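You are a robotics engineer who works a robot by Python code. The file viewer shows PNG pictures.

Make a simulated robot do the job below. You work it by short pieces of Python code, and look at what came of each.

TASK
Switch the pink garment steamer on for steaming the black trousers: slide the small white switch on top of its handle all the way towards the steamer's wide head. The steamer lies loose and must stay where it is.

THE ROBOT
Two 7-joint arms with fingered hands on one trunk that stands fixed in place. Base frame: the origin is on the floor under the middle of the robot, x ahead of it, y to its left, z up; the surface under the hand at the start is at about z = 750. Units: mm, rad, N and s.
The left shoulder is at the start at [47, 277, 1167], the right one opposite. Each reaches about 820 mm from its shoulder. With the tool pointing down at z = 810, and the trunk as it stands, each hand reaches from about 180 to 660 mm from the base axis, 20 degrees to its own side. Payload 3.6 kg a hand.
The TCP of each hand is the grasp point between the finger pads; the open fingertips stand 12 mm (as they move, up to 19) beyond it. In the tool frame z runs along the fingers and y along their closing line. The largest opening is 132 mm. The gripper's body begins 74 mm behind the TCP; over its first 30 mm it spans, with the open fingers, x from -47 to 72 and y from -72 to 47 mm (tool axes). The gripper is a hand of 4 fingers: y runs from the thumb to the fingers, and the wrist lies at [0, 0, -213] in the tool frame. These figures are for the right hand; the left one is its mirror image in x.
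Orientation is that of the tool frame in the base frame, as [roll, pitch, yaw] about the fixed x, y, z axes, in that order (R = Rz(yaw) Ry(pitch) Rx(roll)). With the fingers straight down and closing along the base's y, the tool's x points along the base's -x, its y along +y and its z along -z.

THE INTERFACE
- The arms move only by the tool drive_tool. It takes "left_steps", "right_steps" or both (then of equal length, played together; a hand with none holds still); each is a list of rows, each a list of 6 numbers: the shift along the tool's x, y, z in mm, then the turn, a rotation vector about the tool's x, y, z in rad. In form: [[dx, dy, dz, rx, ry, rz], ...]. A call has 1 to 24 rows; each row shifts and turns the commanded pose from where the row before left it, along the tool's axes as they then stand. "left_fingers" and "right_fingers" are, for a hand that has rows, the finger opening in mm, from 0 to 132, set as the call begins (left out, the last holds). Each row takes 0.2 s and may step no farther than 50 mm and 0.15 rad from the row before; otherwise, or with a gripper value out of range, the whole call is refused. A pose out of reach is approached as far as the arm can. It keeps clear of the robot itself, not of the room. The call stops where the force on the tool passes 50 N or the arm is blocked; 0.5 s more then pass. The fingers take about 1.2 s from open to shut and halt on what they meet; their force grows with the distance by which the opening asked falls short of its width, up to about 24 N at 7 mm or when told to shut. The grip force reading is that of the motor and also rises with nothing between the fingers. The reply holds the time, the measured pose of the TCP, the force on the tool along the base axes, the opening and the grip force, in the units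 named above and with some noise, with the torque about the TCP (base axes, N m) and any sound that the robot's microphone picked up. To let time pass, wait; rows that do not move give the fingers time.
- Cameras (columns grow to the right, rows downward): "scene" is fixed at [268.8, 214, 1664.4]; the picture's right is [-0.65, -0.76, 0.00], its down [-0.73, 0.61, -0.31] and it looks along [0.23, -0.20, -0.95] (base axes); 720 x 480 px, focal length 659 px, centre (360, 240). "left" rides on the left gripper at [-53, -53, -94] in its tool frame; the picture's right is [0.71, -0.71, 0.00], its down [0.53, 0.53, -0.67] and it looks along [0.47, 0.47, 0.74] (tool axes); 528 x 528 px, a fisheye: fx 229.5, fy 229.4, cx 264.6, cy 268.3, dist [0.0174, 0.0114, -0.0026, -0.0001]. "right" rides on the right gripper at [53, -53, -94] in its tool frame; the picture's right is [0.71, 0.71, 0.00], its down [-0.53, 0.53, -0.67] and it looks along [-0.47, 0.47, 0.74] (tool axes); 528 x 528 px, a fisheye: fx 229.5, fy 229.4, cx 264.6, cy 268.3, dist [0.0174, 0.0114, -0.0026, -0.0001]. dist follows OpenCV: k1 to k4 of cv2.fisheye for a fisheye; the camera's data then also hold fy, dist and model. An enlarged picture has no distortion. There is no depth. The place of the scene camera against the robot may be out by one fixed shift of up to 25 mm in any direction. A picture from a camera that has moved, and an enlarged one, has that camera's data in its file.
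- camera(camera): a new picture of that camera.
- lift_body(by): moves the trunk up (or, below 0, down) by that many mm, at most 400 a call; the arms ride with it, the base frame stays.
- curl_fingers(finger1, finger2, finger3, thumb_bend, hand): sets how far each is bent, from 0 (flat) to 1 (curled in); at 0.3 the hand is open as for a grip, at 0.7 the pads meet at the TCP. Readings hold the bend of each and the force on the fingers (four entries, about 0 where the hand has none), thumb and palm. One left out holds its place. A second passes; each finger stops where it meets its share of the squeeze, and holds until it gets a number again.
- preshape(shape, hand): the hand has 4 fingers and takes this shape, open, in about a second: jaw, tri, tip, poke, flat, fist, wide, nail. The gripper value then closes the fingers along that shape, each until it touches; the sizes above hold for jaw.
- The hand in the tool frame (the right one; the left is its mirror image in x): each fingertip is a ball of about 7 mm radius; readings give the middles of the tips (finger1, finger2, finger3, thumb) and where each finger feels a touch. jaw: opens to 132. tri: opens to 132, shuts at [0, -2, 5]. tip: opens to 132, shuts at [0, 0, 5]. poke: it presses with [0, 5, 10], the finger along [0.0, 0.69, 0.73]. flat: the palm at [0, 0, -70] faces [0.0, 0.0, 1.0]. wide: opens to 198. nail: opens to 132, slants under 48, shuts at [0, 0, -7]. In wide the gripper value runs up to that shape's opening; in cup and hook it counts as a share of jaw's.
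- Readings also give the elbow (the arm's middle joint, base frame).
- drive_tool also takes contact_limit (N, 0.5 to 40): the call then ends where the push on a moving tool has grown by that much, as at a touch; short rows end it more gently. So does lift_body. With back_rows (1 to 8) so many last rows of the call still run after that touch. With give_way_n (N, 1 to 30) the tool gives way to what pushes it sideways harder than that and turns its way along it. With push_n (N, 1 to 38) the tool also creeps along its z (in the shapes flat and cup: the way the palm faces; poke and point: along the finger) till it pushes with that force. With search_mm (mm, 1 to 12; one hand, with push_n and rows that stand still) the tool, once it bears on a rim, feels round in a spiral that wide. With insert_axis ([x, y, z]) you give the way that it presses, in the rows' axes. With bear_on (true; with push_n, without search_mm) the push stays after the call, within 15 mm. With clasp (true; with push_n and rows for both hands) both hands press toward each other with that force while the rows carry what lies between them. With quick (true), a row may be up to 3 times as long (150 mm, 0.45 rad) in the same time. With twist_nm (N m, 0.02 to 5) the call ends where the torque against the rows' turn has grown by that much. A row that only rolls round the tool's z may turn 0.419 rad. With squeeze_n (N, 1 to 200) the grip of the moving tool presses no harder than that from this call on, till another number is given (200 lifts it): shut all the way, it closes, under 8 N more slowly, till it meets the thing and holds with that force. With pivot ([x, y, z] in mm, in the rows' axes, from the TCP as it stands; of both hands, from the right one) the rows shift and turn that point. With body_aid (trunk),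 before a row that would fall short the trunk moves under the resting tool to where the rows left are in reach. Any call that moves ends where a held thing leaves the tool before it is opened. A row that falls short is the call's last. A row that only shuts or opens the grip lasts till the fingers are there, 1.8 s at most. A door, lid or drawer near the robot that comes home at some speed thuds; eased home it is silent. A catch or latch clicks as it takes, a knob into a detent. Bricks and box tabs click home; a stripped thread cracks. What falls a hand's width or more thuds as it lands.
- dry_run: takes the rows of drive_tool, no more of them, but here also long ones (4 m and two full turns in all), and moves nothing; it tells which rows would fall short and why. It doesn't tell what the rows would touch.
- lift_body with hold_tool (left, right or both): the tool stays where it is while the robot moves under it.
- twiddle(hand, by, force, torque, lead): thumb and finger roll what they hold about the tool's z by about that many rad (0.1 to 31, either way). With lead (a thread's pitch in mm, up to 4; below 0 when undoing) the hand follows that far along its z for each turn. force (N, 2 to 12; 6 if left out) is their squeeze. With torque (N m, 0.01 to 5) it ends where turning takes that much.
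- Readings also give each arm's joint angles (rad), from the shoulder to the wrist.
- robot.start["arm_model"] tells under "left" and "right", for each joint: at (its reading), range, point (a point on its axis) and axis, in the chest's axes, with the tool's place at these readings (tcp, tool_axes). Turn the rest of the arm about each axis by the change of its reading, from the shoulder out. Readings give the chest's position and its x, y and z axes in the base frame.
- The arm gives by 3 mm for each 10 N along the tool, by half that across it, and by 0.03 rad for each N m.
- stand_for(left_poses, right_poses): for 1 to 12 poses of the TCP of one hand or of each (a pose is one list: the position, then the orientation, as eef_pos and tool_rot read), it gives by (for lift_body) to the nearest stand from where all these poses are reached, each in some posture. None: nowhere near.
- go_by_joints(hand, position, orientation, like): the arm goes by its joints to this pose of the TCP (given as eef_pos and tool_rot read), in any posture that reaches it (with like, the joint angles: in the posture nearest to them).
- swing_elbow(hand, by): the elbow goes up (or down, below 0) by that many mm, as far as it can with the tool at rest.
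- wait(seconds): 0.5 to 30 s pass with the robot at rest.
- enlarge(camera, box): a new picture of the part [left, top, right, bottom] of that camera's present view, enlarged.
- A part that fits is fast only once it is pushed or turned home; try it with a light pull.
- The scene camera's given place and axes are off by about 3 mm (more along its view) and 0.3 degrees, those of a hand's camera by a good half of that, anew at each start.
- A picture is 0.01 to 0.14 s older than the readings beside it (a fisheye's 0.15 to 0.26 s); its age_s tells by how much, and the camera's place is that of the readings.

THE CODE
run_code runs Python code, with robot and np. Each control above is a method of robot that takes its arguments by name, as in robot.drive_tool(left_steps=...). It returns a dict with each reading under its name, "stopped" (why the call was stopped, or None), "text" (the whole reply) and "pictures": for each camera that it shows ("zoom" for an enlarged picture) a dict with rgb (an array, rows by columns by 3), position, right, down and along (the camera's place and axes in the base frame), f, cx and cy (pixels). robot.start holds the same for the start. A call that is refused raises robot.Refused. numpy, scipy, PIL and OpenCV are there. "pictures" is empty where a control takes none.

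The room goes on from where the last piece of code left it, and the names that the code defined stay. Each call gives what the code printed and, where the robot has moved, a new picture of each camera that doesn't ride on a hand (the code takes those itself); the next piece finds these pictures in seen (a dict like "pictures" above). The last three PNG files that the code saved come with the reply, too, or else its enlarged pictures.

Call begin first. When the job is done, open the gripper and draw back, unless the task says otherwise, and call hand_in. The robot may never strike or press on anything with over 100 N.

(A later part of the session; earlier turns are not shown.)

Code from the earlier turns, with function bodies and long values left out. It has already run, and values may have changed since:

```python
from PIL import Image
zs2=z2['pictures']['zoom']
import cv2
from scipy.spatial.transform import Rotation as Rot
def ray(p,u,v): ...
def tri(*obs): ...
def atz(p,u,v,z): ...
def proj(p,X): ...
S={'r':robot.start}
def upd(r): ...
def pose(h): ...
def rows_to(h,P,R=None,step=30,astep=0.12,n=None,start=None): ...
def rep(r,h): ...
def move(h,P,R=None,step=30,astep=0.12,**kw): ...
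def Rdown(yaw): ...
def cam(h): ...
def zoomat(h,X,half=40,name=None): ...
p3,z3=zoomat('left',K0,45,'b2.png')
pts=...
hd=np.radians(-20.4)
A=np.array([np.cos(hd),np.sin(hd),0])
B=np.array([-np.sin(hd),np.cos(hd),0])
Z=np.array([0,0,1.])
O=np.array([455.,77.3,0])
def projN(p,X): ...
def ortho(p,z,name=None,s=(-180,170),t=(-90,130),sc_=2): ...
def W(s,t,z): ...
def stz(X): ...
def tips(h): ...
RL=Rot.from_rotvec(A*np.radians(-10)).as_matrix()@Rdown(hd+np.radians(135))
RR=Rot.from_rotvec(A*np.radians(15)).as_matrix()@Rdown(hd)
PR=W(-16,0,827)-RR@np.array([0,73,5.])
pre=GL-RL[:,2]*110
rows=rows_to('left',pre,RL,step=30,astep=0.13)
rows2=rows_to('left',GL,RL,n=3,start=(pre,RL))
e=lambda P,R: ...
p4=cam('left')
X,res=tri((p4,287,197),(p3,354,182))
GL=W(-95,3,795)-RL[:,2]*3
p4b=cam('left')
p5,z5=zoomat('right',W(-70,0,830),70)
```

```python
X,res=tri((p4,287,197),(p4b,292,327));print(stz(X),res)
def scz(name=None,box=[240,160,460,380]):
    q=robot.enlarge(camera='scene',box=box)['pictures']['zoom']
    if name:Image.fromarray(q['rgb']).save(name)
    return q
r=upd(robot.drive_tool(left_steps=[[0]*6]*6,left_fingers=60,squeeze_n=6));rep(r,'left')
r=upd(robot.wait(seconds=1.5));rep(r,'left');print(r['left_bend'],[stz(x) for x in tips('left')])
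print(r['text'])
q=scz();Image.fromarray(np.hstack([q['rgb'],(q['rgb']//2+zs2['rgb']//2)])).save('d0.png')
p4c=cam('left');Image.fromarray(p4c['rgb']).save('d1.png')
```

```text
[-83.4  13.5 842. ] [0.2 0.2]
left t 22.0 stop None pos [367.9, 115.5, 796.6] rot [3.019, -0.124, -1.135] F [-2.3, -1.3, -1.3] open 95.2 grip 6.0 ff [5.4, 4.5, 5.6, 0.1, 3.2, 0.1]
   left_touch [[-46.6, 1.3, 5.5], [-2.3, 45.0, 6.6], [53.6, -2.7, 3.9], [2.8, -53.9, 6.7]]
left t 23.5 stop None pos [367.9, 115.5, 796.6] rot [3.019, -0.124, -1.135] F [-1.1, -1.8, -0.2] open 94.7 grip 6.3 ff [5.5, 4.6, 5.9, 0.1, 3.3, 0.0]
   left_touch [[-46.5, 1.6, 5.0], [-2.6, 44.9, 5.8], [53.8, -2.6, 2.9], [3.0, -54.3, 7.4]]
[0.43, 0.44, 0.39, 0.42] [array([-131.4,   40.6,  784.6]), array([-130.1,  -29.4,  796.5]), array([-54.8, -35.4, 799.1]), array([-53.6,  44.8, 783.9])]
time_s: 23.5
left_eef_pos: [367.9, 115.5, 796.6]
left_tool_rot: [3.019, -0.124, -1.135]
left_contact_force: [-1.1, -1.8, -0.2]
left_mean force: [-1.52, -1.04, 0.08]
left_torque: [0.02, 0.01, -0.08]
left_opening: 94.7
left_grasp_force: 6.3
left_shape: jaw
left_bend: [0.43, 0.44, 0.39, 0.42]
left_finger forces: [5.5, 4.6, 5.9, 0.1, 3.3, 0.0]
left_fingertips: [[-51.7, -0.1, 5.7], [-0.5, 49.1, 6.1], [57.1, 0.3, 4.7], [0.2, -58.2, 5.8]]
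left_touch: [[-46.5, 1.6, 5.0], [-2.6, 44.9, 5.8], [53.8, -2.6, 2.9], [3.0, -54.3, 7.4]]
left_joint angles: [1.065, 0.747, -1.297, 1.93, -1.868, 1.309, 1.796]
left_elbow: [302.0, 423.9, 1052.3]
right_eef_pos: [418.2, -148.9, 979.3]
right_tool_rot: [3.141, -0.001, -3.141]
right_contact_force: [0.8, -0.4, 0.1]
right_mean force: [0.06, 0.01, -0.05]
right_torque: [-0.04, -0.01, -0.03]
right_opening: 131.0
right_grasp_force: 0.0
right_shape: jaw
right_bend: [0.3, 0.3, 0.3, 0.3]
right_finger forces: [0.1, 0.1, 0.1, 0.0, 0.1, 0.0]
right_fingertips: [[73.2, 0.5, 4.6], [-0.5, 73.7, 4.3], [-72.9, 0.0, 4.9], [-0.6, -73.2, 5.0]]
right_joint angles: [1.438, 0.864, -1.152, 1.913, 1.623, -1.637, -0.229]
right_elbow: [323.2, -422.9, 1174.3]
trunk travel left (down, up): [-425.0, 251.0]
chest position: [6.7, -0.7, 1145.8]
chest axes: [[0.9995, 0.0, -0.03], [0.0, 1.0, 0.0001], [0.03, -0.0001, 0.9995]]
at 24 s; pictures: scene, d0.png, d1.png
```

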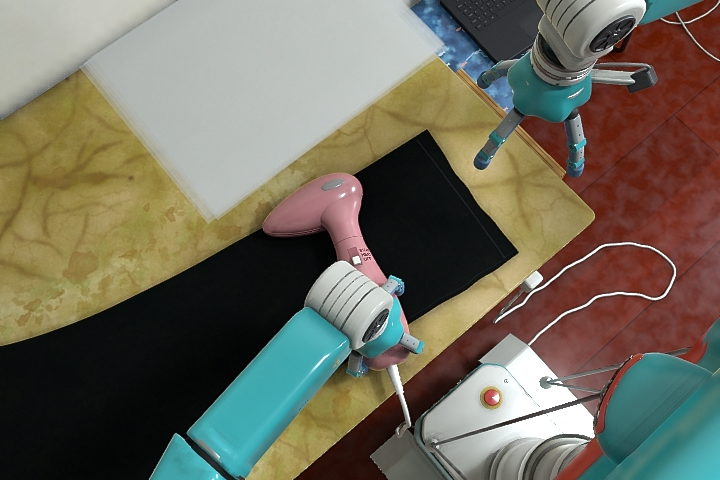

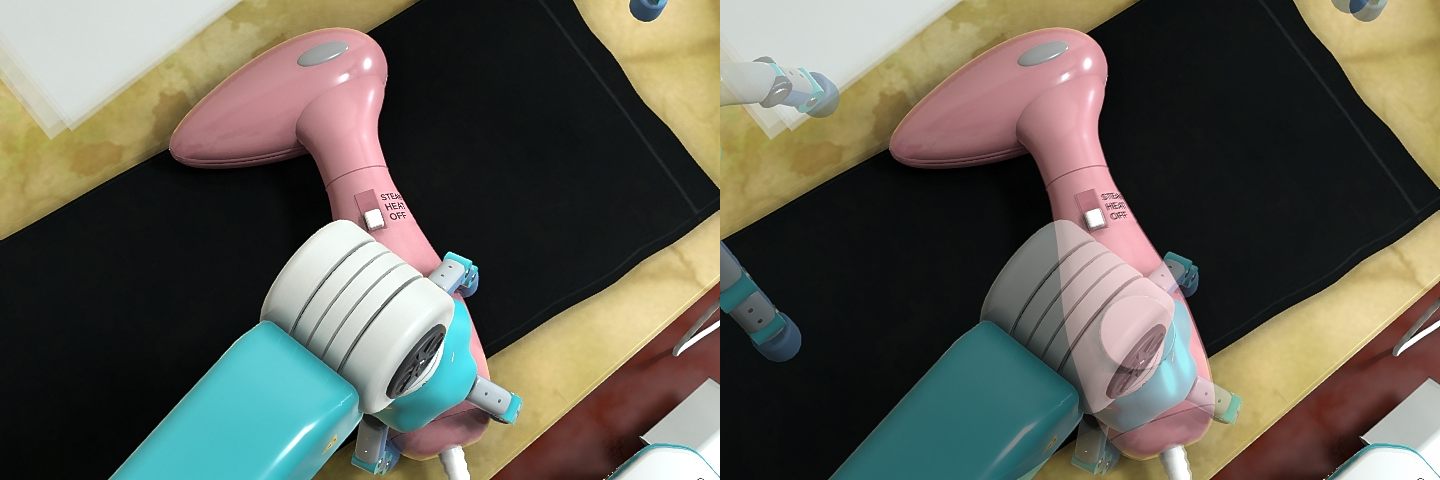

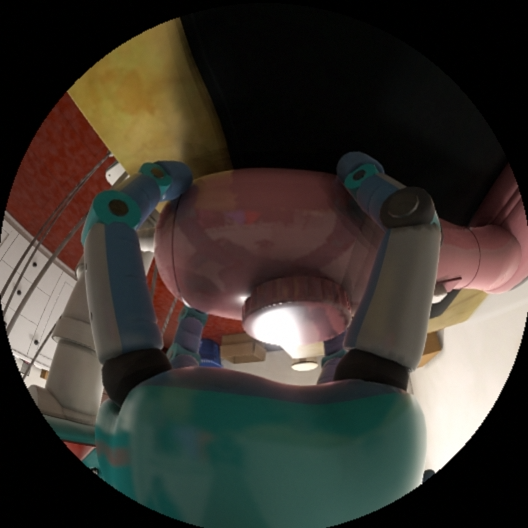

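```python
r=upd(robot.drive_tool(left_steps=[[0]*6]*5,left_fingers=60,squeeze_n=14));rep(r,'left')
PR=W(-14,2,827)-RR@np.array([0,73.5,4.5])
P1=PR+Z*45-B*40
rows=rows_to('right',P1,RR);rows2=rows_to('right',PR+Z*40,RR,start=(P1,RR));rows3=rows_to('right',PR,RR,start=(PR+Z*40,RR))
print(robot.dry_run(right_steps=rows+rows2+rows3)['text'])
r=move('right',P1,RR)
upd(robot.wait(seconds=0.5))
p6,z6=zoomat('right',W(0,0,822),44)
Image.fromarray(np.hstack([p6['rgb'],z6['rgb']])).save('e0.png');print([stz(x) for x in tips('right')]);rep(S['r'],'left')
```

```text
left t 25.0 stop None pos [367.9, 115.3, 796.5] rot [3.018, -0.124, -1.135] F [-2.8, -1.0, 0.2] open 91.8 grip 13.7 ff [13.4, 11.9, 13.5, 0.0, 10.5, 0.0]
   left_touch [[-47.0, 2.1, 4.9], [-2.0, 45.2, 6.1], [54.0, -1.8, 3.7], [2.0, -52.5, 5.4]]
every row is in reach
right fingertips at the last pose, as now bent (base frame): [[352.0, 42.0, 807.0], [444.0, 83.0, 826.0], [488.0, -9.0, 808.0], [396.0, -49.0, 788.0]]
right t 26.7 stop None pos [405.9, -20.9, 858.3] rot [2.881, 0.002, 2.786] F [-0.8, 0.4, 0.2] open 131.0 grip 0.1 ff [0.0, 0.0, 0.0, 0.0, 0.1, 0.0]
   left_touch [[-47.4, 1.9, 5.1], [-2.6, 46.3, 6.1], [53.8, -1.9, 3.9], [1.7, -54.0, 5.8]]
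[array([ -84.8, -107.9,  853.5]), array([-11.2, -37.2, 872.9]), array([  61.3, -108.2,  853.7]), array([ -10.9, -179. ,  834.4])]
left t 27.2 stop None pos [368.0, 115.3, 796.6] rot [3.018, -0.124, -1.135] F [-3.1, -1.1, 0.4] open 91.8 grip 14.7 ff [13.3, 12.1, 13.4, 0.0, 10.6, 0.1]
   left_touch [[-46.7, 2.6, 4.7], [-2.0, 44.9, 6.3], [53.3, -1.5, 4.0], [2.5, -52.2, 5.6]]
at 27 s; pictures: scene, e0.png
```

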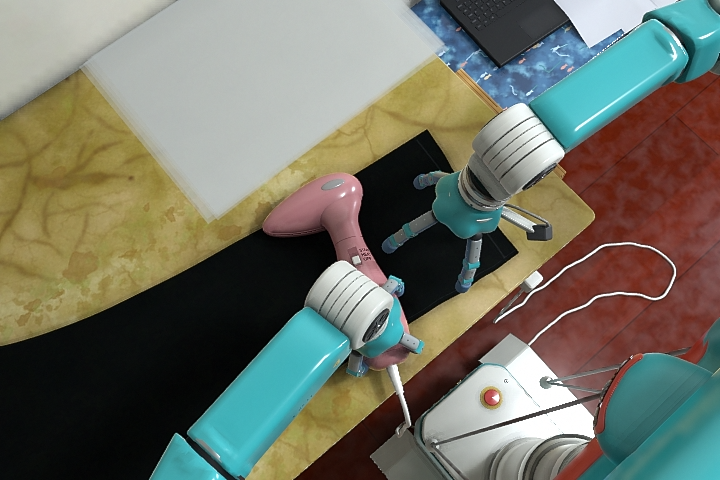

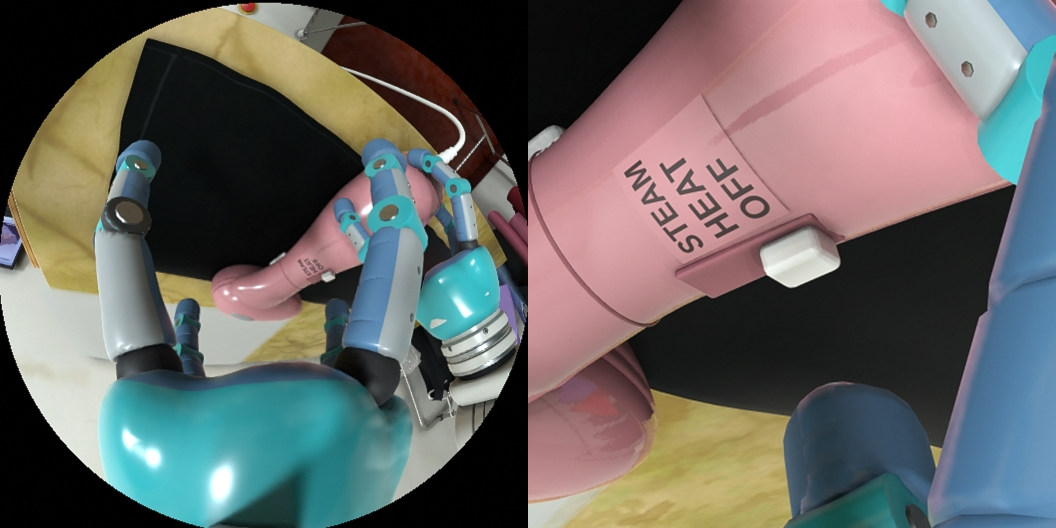

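```python
F2=np.array([0,73.5,4.5])
def ftip():
    p,R=pose('right');return stz(p+R@F2)
def goto(s,t,z,**kw):
    r=move('right',W(s,t,z)-RR@F2,RR,**kw);print('tip',ftip());return r
r=goto(-17,2,865,step=15,contact_limit=4)
r=goto(-17,2,848,step=8,contact_limit=3)
upd(robot.wait(seconds=0.6))
p7,z7=zoomat('right',W(0,0,826),44)
im=z7['rgb'].copy()
pp,R=pose('right');c=proj(z7,pp+R@F2);cv2.circle(im,tuple(int(x) for x in c),3,(255,0,0),-1)
rad=np.linalg.norm(proj(z7,pp+R@F2+7*z7['right'])-c);cv2.circle(im,tuple(int(x) for x in c),int(rad),(255,0,0),1)
Image.fromarray(im).resize((1056,1056),Image.LANCZOS).save('f0.png');Image.fromarray(z6['rgb']).resize((1056,1056),Image.LANCZOS).save('f1.png')
q=scz('f2.png',[310,215,430,295]);print(ftip())
```

```text
right t 29.4 stop None pos [412.8, 16.0, 849.8] rot [2.88, 0.006, 2.785] F [0.9, 0.1, -0.5] open 131.0 grip 0.2 ff [0.0, 0.0, 0.0, 0.1, 0.0, 0.1]
   left_touch [[-47.2, 1.7, 5.4], [-2.4, 44.6, 6.2], [53.8, -2.2, 4.3], [1.9, -53.6, 5.8]]
tip [-18.2  -0.  864.5]
right t 30.5 stop None pos [417.0, 18.3, 832.3] rot [2.876, -0.004, 2.786] F [0.7, 0.2, -0.5] open 131.0 grip 0.0 ff [0.1, 0.1, 0.0, 0.0, 0.0, 0.0]
   left_touch [[-46.2, 2.4, 4.8], [-3.1, 44.8, 6.2], [54.5, -2.0, 3.9], [2.4, -53.8, 5.6]]
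tip [-15.    3.6 847.3]
[-15.    3.4 847.5]
at 31 s; pictures: scene, f0.png, f1.png, f2.png
```

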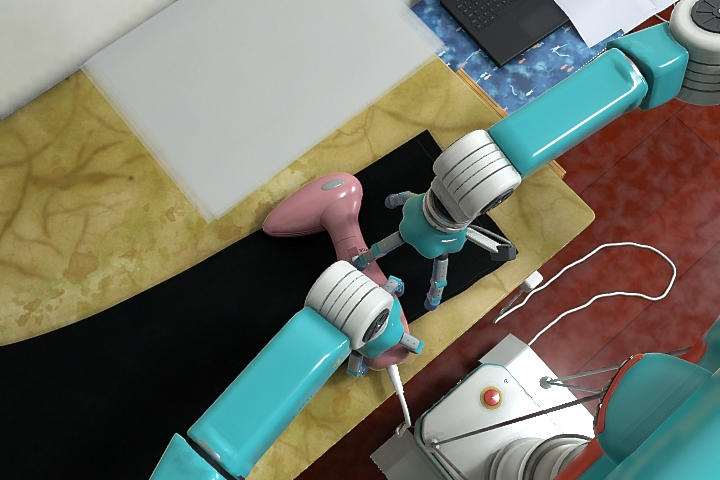

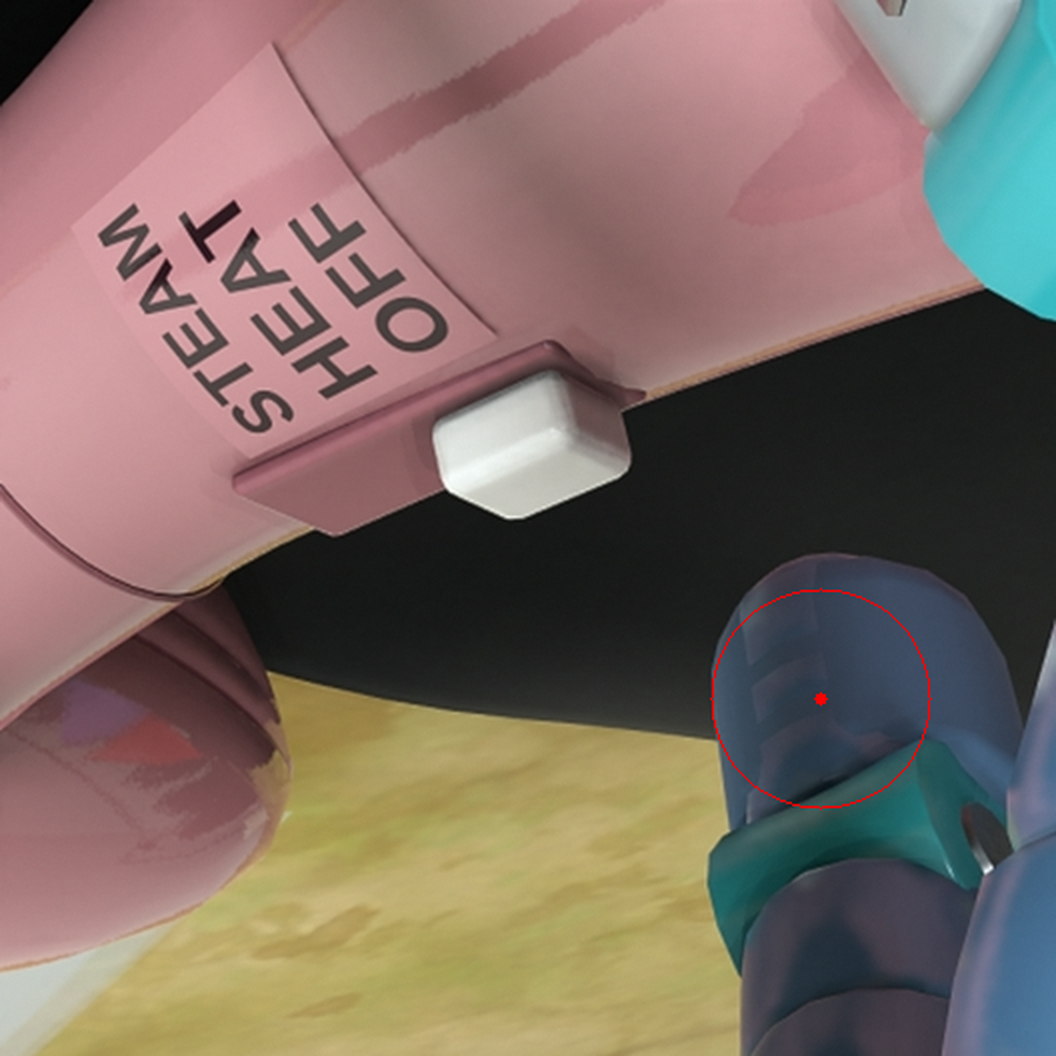

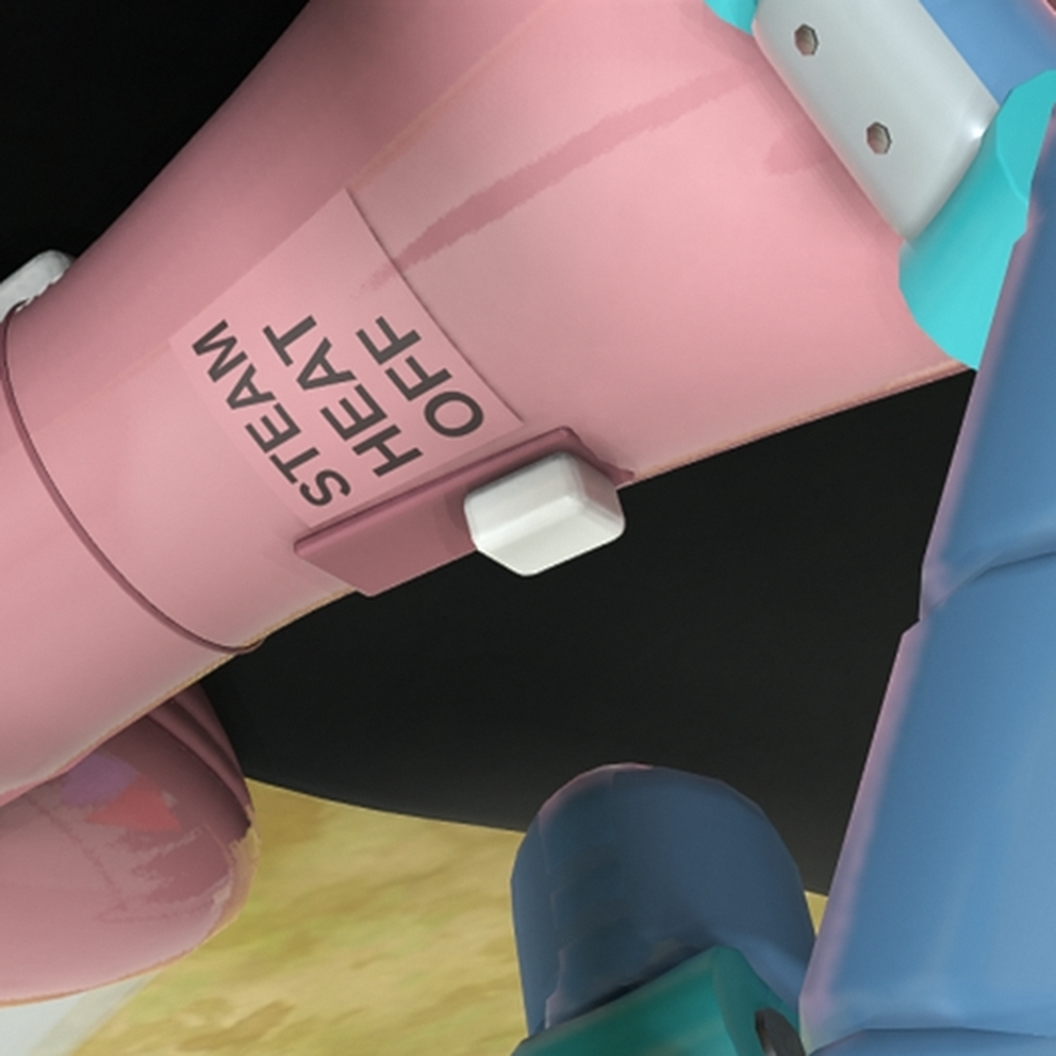

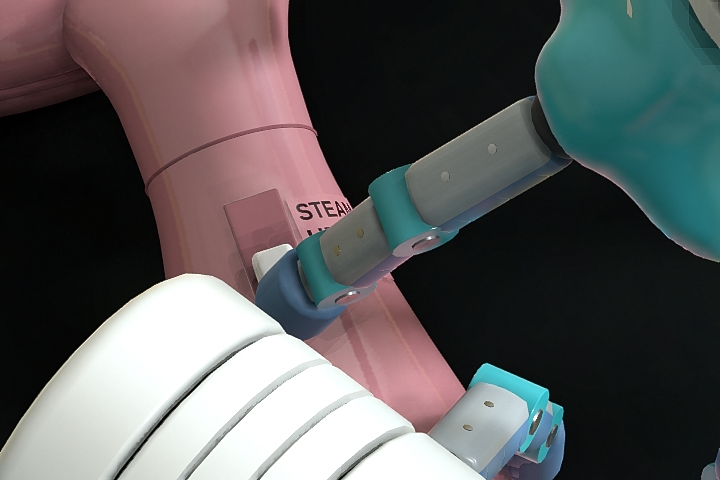

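```python
pts2={'farR':[(z6,296/2,547/2),(z7,235/2,482/2)],'farL':[(z6,369/2,597/2),(z7,334/2,536/2)],'nearR':[(z6,567/2,428/2),(z7,550/2,343/2)],'nearL':[(z6,634/2,475/2),(z7,645/2,396/2)],'knobtop':[(z6,551/2,535/2),(z7,540/2,472/2)]}
for k,o in pts2.items():
    X,res=tri(*o);print(k,stz(X),res, 'old',stz(tri(*pts[k][:2])[0]))
# scene re-calibrated on track far corners as the right camera sees them
Xs=[tri(*pts2['farL'])[0],tri(*pts2['farR'])[0]]
sh2=np.mean([X-(lambda o,d:o+d*((X-o)@d))(*ray(q,*uv)) for uv,X in zip([(224,206),(276,188)],Xs)],0);print(sh2)
qc=dict(q);qc['position']=q['position']+sh2
for k,uv in (('farL',(224,206)),('farR',(276,188))):
    X,res=tri((qc,*uv),pts2[k][1]);print(k,stz(X),res)
X,res=tri((qc,297,297),(z7,860/2,695/2));print('ball',stz(X),res,ftip())
X,res=tri((qc,281,267),(z7,540/2,472/2));print('knob',stz(X),res)
```

```text
farR [ 16.6  -5.6 816.5] [0.1 0.1] old [ 18.9  -5.6 814.1]
farL [ 17.3   7.2 817.1] [0.2 0.2] old [ 19.8   7.8 813.1]
nearR [-10.9  -6.7 821.5] [0.2 0.2] old [ -8.5  -5.2 818. ]
nearL [-10.3   7.  820.6] [0.2 0.2] old [ -8.3   7.8 817.5]
knobtop [ -2.8   2.4 824.2] [0.2 0.2] old [ -2.1  -0.5 824.5]
[-3.3 17.3 -4.1]
farL [ 17.1   6.9 817. ] [0.2 0.2]
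farR [ 17.   -5.4 816.2] [0.2 0.2]
ball [-17.4   1.9 849. ] [0.5 0.5] [-15.    3.4 847.5]
knob [ -3.2   0.6 825. ] [0.3 0.3]
at 31 s; pictures: none, as the robot has not moved
```

```python
def rel(ds,dt,dz,n=1,**kw):
    p,R=pose('right');v=R.T@(ds*A+dt*B+dz*Z)/n
    r=upd(robot.drive_tool(right_steps=[[float(v[0]),float(v[1]),float(v[2]),0,0,0]]*n,**kw))
    F=np.array(r['right_contact_force']);FL=np.array(r['left_contact_force'])
    print('stop',r['stopped'],'tip',ftip(),'F(s,t,z)',np.array([F@A,F@B,F[2]]),'FL',np.array([FL@A,FL@B,FL[2]]),'ff',r['right_finger forces'],r.get('right_touch'),r['right_fingertips'][1],[(k,r[k]) for k in r if 'sound' in k or 'hear' in k])
    return r
def look(name):
    upd(robot.wait(seconds=0.5))
    F=np.array(S['r']['right_mean force']);FL=np.array(S['r']['left_mean force']);print('mean F',np.array([F@A,F@B,F[2]]),'FL',np.array([FL@A,FL@B,FL[2]]),'tip',ftip())
    p,zz=zoomat('right',W(2,0,824),36);q=scz(None,[325,228,395,282])
    a=np.array(Image.fromarray(q['rgb']).resize((int(q['rgb'].shape[1]*528/q['rgb'].shape[0]),528)))
    Image.fromarray(np.hstack([zz['rgb'],a])).save(name);return zz,q
rel(-2,-1,-10,3,contact_limit=3)
rel(0,0,-12,12,contact_limit=2)
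za,qa=look('g0.png')
```

```text
stop None tip [-19.2   2.  837.3] F(s,t,z) [ 0.   0.  -0.4] FL [-1.2 -1.9 -0.9] ff [0.0, 0.0, 0.0, 0.0, 0.1, 0.1] None [-0.5, 73.7, 4.3] []
stop stopped in row 11 (right hand): the force on the tool changed by as much as was asked; the commanded pose now lies on the row's line, as far along as the tool got tip [-17.9   1.9 827.5] F(s,t,z) [-0.1 -1.4  2.2] FL [-1.9 -1.   2. ] ff [0.0, 2.2, 0.1, 0.1, 0.0, 0.0] [None, [0.6, 72.8, 9.7], None, None] [-0.5, 73.7, 4.3] []
mean F [ 0.4 -0.9  2. ] FL [-2.4 -1.   1.3] tip [-18.    2.1 827.5]
at 36 s; pictures: scene, g0.png
```

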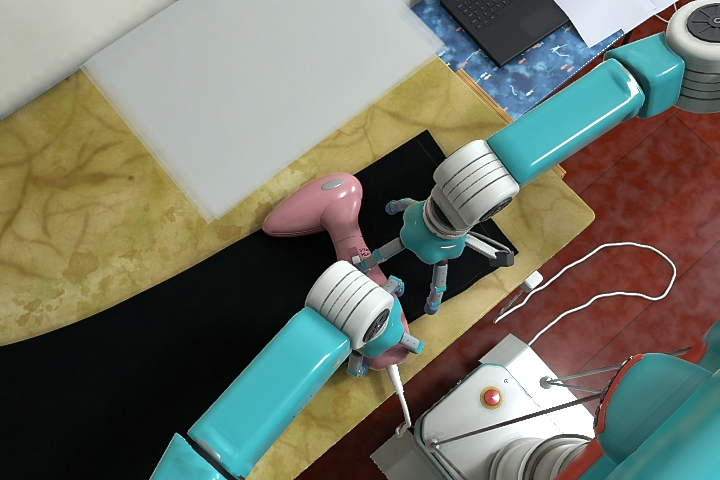

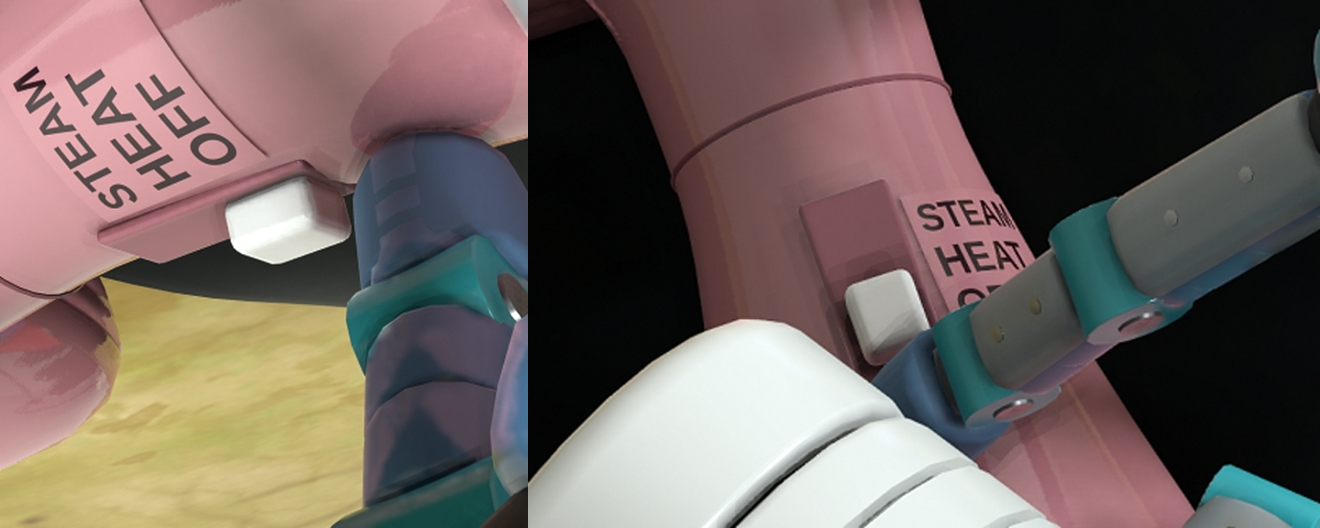

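```python
sl=np.tan(np.radians(8.7))
rel(0,0,1.0,1)
for i in range(4):
    r=rel(3,0,-3*sl,3,contact_limit=9)
    if r['stopped']:break
zb,qb=look('g1.png')
```

```text
stop None tip [-18.3   1.8 829.4] F(s,t,z) [-0.  -0.2  0.6] FL [-1.2 -1.7  1.5] ff [0.0, 1.2, 0.0, 0.0, 0.0, 0.0] [None, [0.2, 72.5, 11.0], None, None] [-0.1, 72.1, 5.9] []
stop None tip [-16.9   1.3 829.5] F(s,t,z) [-1.   0.2  0.8] FL [-2.4 -0.6  1.1] ff [0.1, 0.6, 0.1, 0.1, 0.0, 0.0] [None, [0.9, 72.1, 11.1], None, None] [-0.1, 71.8, 5.1] []
stop None tip [-12.3   1.8 828.4] F(s,t,z) [-0.8  0.2  0.8] FL [-1.7 -0.7  1.7] ff [0.1, 0.9, 0.0, 0.0, 0.0, 0.1] [None, [-2.6, 72.7, 8.8], None, None] [0.1, 74.0, 4.9] []
stop None tip [ -8.3   1.7 829.3] F(s,t,z) [0.4 0.9 0.1] FL [-1.3 -1.6  2.3] ff [0.0, 0.8, 0.0, 0.1, 0.1, 0.0] [None, [-4.5, 73.3, 7.7], None, None] [0.6, 73.7, 5.1] []
stop None tip [ -6.1   2.9 828.5] F(s,t,z) [-0.1  0.4 -0.6] FL [-1.9 -1.6  2.1] ff [0.0, 0.5, 0.1, 0.0, 0.0, 0.1] [None, [-4.1, 71.7, 7.7], None, None] [1.0, 71.3, 6.0] []
mean F [-0.4 -0.1  0.2] FL [-2.  -1.2  2.2] tip [ -5.9   3.  828.5]
at 41 s; pictures: scene, g1.png
```

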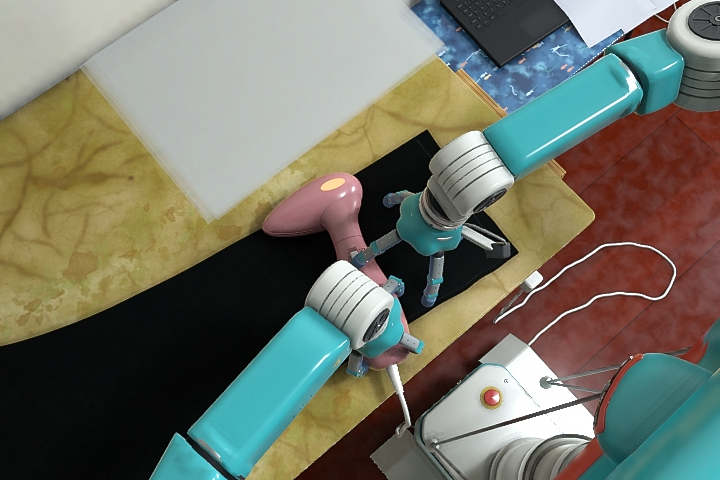

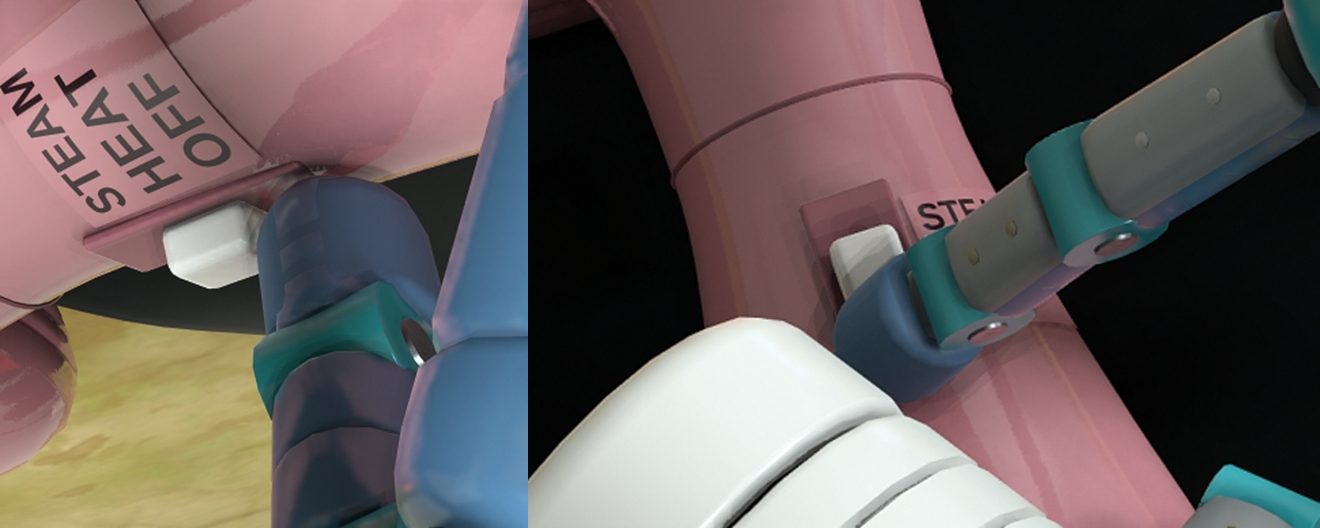

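```python
r=rel(0.5,-0.7,-1.5,2,contact_limit=3)
for i in range(4):
    r=rel(2,0,-2*sl,2,contact_limit=4)
    F=np.array(r['right_contact_force'])
    if r['stopped'] or F@A<-4:break
zc,qc_=look('g2.png')
```

```text
stop None tip [ -6.3   1.5 827.3] F(s,t,z) [ 0.8 -0.1  0.8] FL [-2.6 -1.2  1.7] ff [0.0, 0.3, 0.1, 0.1, 0.1, 0.1] [None, [1.6, 73.9, 11.0], None, None] [-0.4, 73.3, 5.5] []
stop None tip [ -3.7   1.7 826.2] F(s,t,z) [-1.5 -0.3  0.9] FL [-1.4 -1.3  0.7] ff [0.0, 2.2, 0.1, 0.1, 0.0, 0.0] [None, [-2.7, 72.1, 7.7], None, None] [-0.4, 73.3, 5.5] []
stop None tip [ -1.5   1.3 826.7] F(s,t,z) [-1.5  0.1  0.4] FL [-2.  -2.4  1. ] ff [0.0, 0.8, 0.0, 0.0, 0.0, 0.0] [None, [-3.6, 73.3, 8.3], None, None] [-0.4, 73.3, 5.5] []
stop None tip [ -0.4   1.1 824.6] F(s,t,z) [ 0.1 -0.8 -0.1] FL [-2.1 -0.9  1.6] ff [0.0, 0.6, 0.0, 0.0, 0.1, 0.0] [None, [0.8, 73.6, 11.8], None, None] [-0.4, 73.3, 5.5] [('heard', 'click')]
stop None tip [  1.2   1.  825.7] F(s,t,z) [-1.1  0.   0. ] FL [-1.5 -2.   1.8] ff [0.0, 1.1, 0.0, 0.0, 0.1, 0.1] [None, [-4.1, 71.8, 7.9], None, None] [-0.3, 71.7, 4.4] []
mean F [-0.8 -0.1  0.1] FL [-2.1 -1.2  1.2] tip [  1.1   1.1 825.8]
at 46 s; pictures: scene, g2.png
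```

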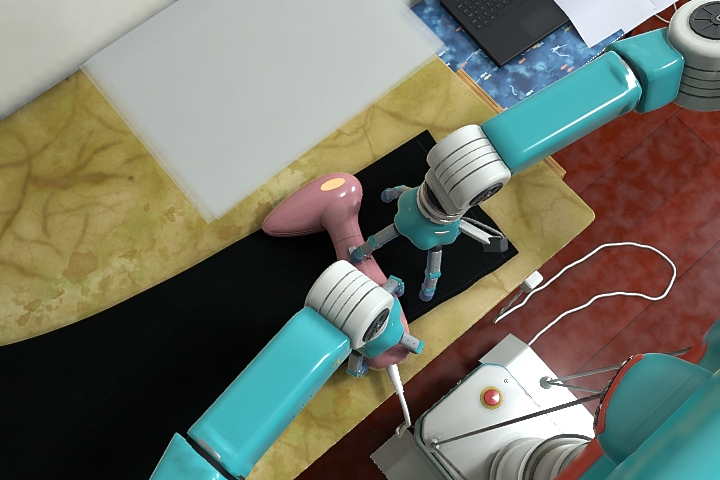

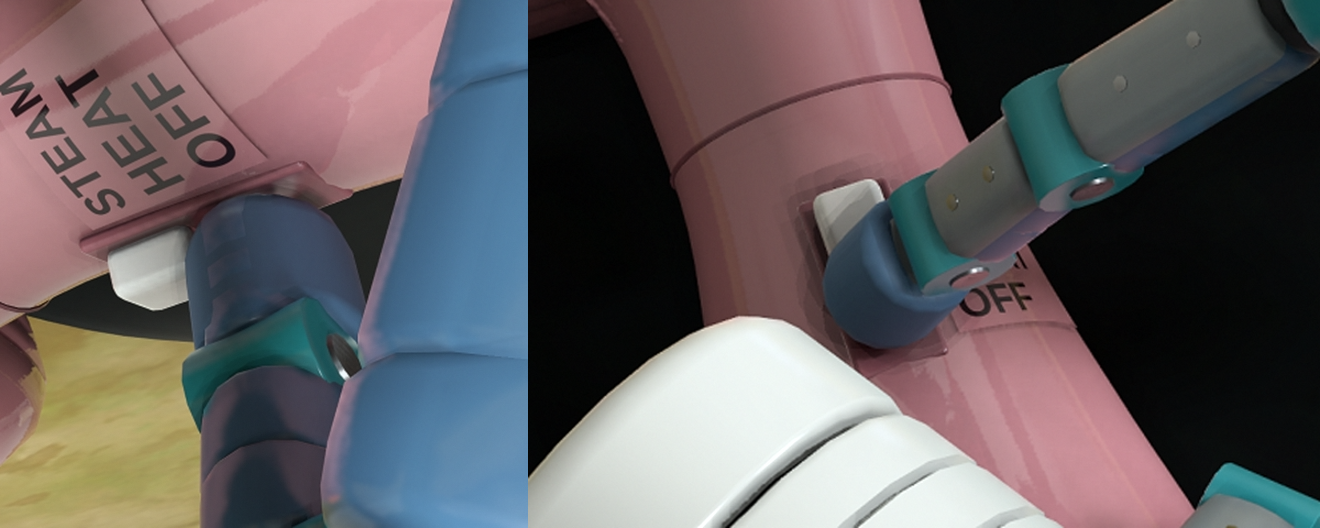

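```python
for i in range(3):
    r=rel(1.2,0,-1.2*sl,2,contact_limit=3)
    F=np.array(r['right_contact_force'])
    if r['stopped'] or F@A<-3.5:break
zd,qd=look('g3.png')
```

```text
stop None tip [  2.6   3.  826.5] F(s,t,z) [-2.1 -1.4  1.6] FL [-1.7 -1.5  1.3] ff [0.0, 2.5, 0.0, 0.0, 0.0, 0.1] [None, [-1.6, 71.8, 7.9], None, None] [-0.3, 72.8, 5.9] []
stop None tip [  2.7   2.5 825.2] F(s,t,z) [-3.3 -1.4  1.8] FL [-1.9 -0.6  1.8] ff [0.0, 3.5, 0.1, 0.1, 0.0, 0.0] [None, [-3.8, 72.4, 7.3], None, None] [-0.5, 73.7, 4.7] []
stop None tip [  2.8   2.2 825.1] F(s,t,z) [-3.5 -1.   1. ] FL [-0.6 -1.9  2.4] ff [0.1, 3.7, 0.1, 0.0, 0.0, 0.0] [None, [-4.1, 74.1, 5.1], None, None] [-0.5, 73.7, 4.7] []
mean F [-3.5 -1.8  1.8] FL [-0.6 -0.6  1.4] tip [  2.7   2.6 826.7]
at 49 s; pictures: scene, g3.png
```

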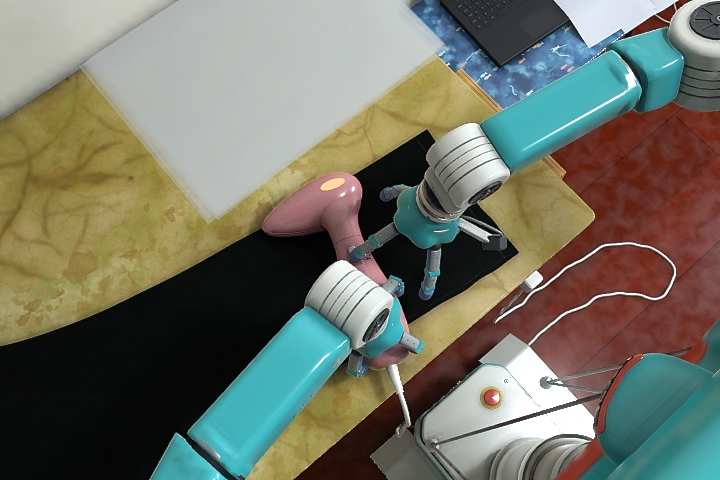

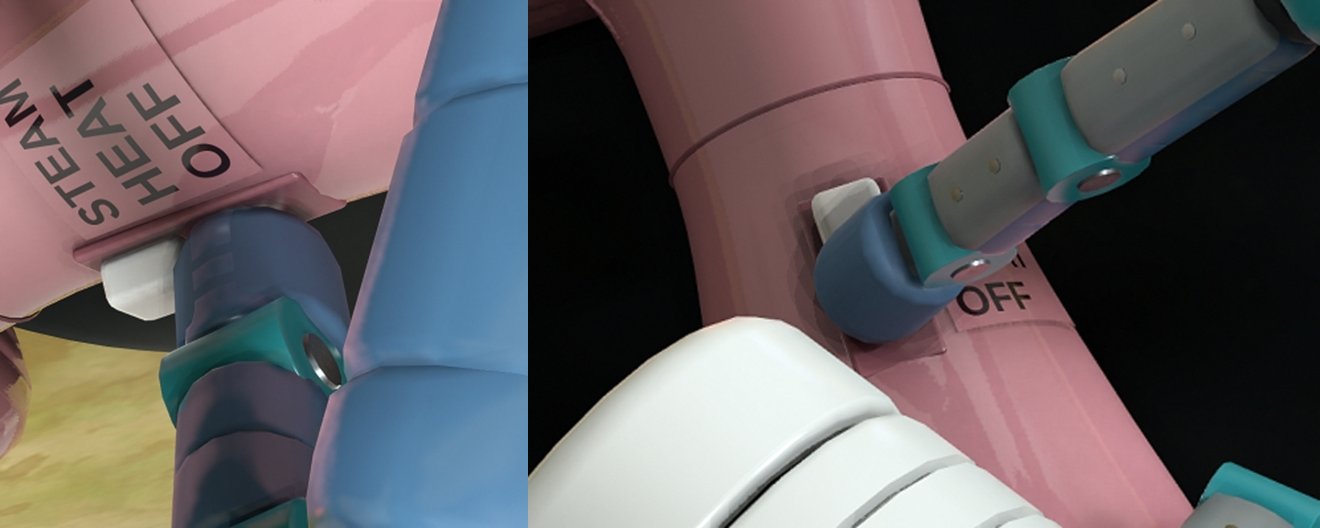

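```python
rel(-7,0,2.5,3)
rel(0,-3,25,3)
ze,qe=look('g4.png')
rel(0,-90,70,5)
r=move('right',[410,-150,990],Rdown(0))
```

```text
stop None tip [ -0.6   1.9 826.8] F(s,t,z) [0.2 0.4 0.7] FL [-2.4 -0.8  2.3] ff [0.0, 0.0, 0.1, 0.1, 0.0, 0.0] None [0.4, 73.6, 5.0] []
stop None tip [ -0.7  -1.3 852.9] F(s,t,z) [-0.7 -0.1 -0.5] FL [-2.4 -1.   1.7] ff [0.1, 0.0, 0.1, 0.1, 0.0, 0.0] None [0.4, 73.6, 5.0] []
mean F [ 0.  -0.2 -0.3] FL [-2.2 -1.5  1.8] tip [ -0.9  -1.3 852.4]
stop None tip [ -1.3 -91.9 920.9] F(s,t,z) [-0.5 -0.7  0.7] FL [-2.6 -1.4  2.8] ff [0.1, 0.1, 0.0, 0.1, 0.0, 0.1] None [0.4, 73.6, 5.0] []
right t 54.9 stop None pos [409.5, -150.1, 991.2] rot [3.138, -0.006, 3.141] F [0.1, -0.3, -0.3] open 131.2 grip 0.0 ff [0.0, 0.0, 0.0, 0.1, 0.0, 0.0]
   left_touch [[-47.3, 2.3, 4.8], [-2.2, 45.0, 6.1], [53.8, -2.6, 3.8], [1.9, -54.7, 5.9]]
at 55 s; pictures: scene, g4.png
```

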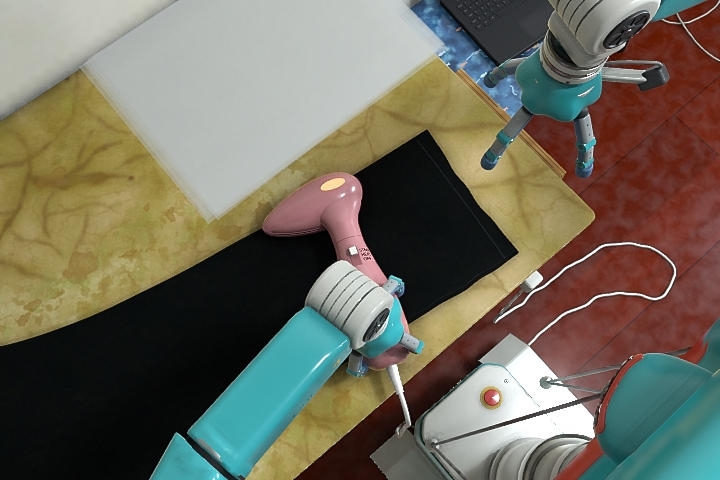

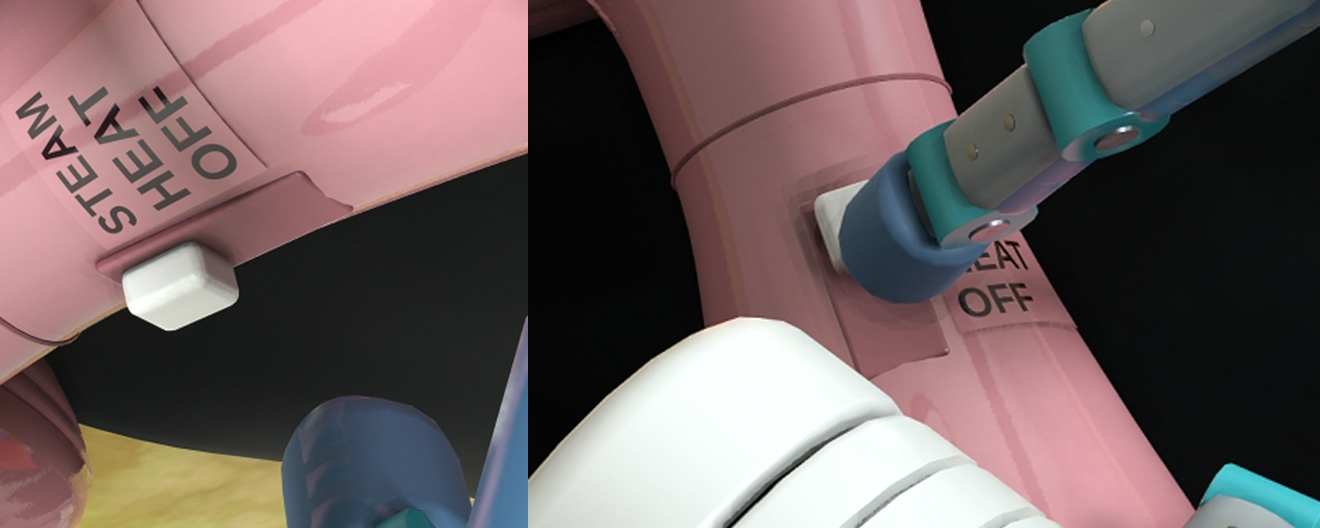

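```python
r=upd(robot.drive_tool(left_steps=[[0]*6]*4,left_fingers=60,squeeze_n=4));rep(r,'left')
r=upd(robot.drive_tool(left_steps=[[0]*6]*7,left_fingers=132));rep(r,'left')
p,R=pose('left')
r=move('left',p-R[:,2]*60,R,step=12,contact_limit=4)
if not r['stopped']:
    r=move('left',p-R[:,2]*140,R)
    r=move('left',[430,290,1020],R)
upd(robot.wait(seconds=2))
q=scz();Image.fromarray(np.hstack([q['rgb'],(q['rgb']//2+zs2['rgb']//2)])).save('h0.png')
q2=scz('h1.png',[320,215,400,295])
print([(k,S['r'][k]) for k in S['r'] if 'hear' in k])
```

```text
left t 56.2 stop None pos [367.9, 115.3, 796.3] rot [3.019, -0.121, -1.135] F [-1.4, -1.3, 1.0] open 94.5 grip 3.9 ff [4.5, 4.2, 4.2, 0.0, 2.1, 0.0]
   left_touch [[-47.2, 2.1, 4.1], [-2.1, 45.3, 5.5], [53.4, -2.6, 2.4], [3.5, -54.2, 6.1]]
left t 58.8 stop None pos [368.1, 115.2, 796.0] rot [3.019, -0.121, -1.135] F [0.2, -0.3, 0.1] open 131.7 grip 0.0 ff [0.0, 0.1, 0.0, 0.0, 0.0, 0.0]
left t 62.1 stop None pos [371.7, 123.7, 854.0] rot [3.019, -0.121, -1.135] F [0.3, 0.0, -0.3] open 131.7 grip 0.1 ff [0.0, 0.0, 0.1, 0.0, 0.1, 0.0]
left t 63.1 stop None pos [374.0, 137.1, 936.0] rot [3.021, -0.123, -1.135] F [-0.6, -0.3, -0.6] open 131.7 grip 0.0 ff [0.1, 0.0, 0.0, 0.0, 0.0, 0.0]
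left t 64.9 stop None pos [432.6, 290.8, 1017.7] rot [3.019, -0.123, -1.135] F [0.1, 0.0, 0.0] open 131.7 grip 0.0 ff [0.0, 0.1, 0.0, 0.0, 0.0, 0.0]
[]
at 67 s; pictures: scene, h0.png, h1.png
```

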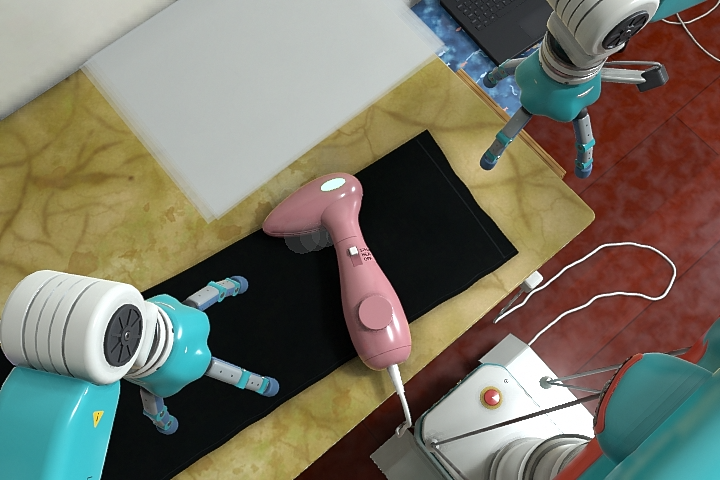

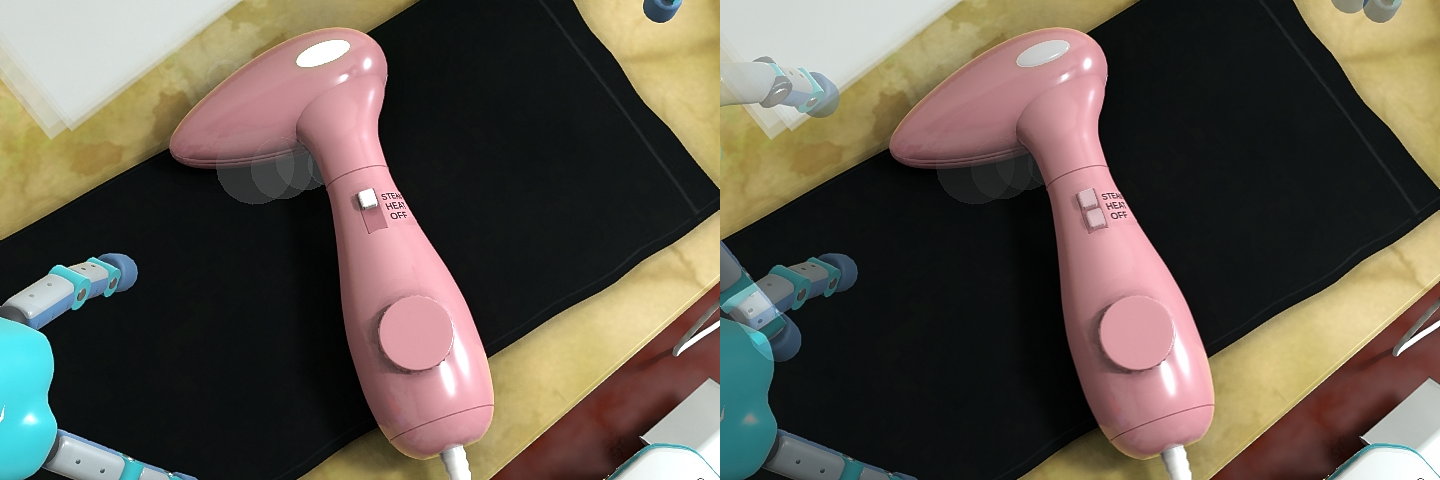

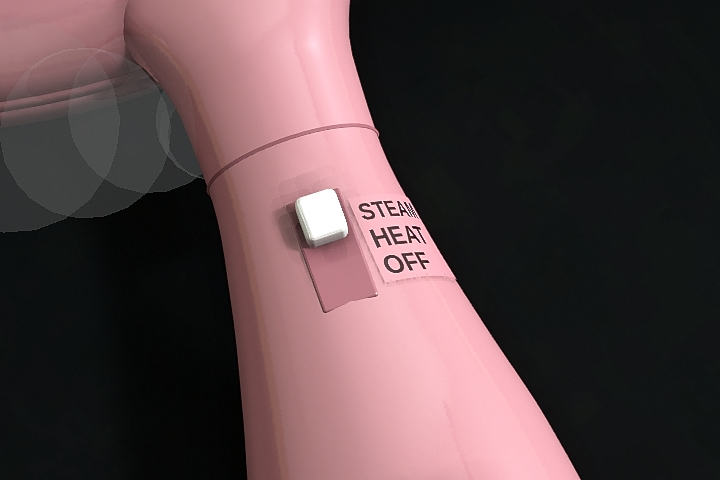

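Request:
hand_in()

```text
Handed in.
```

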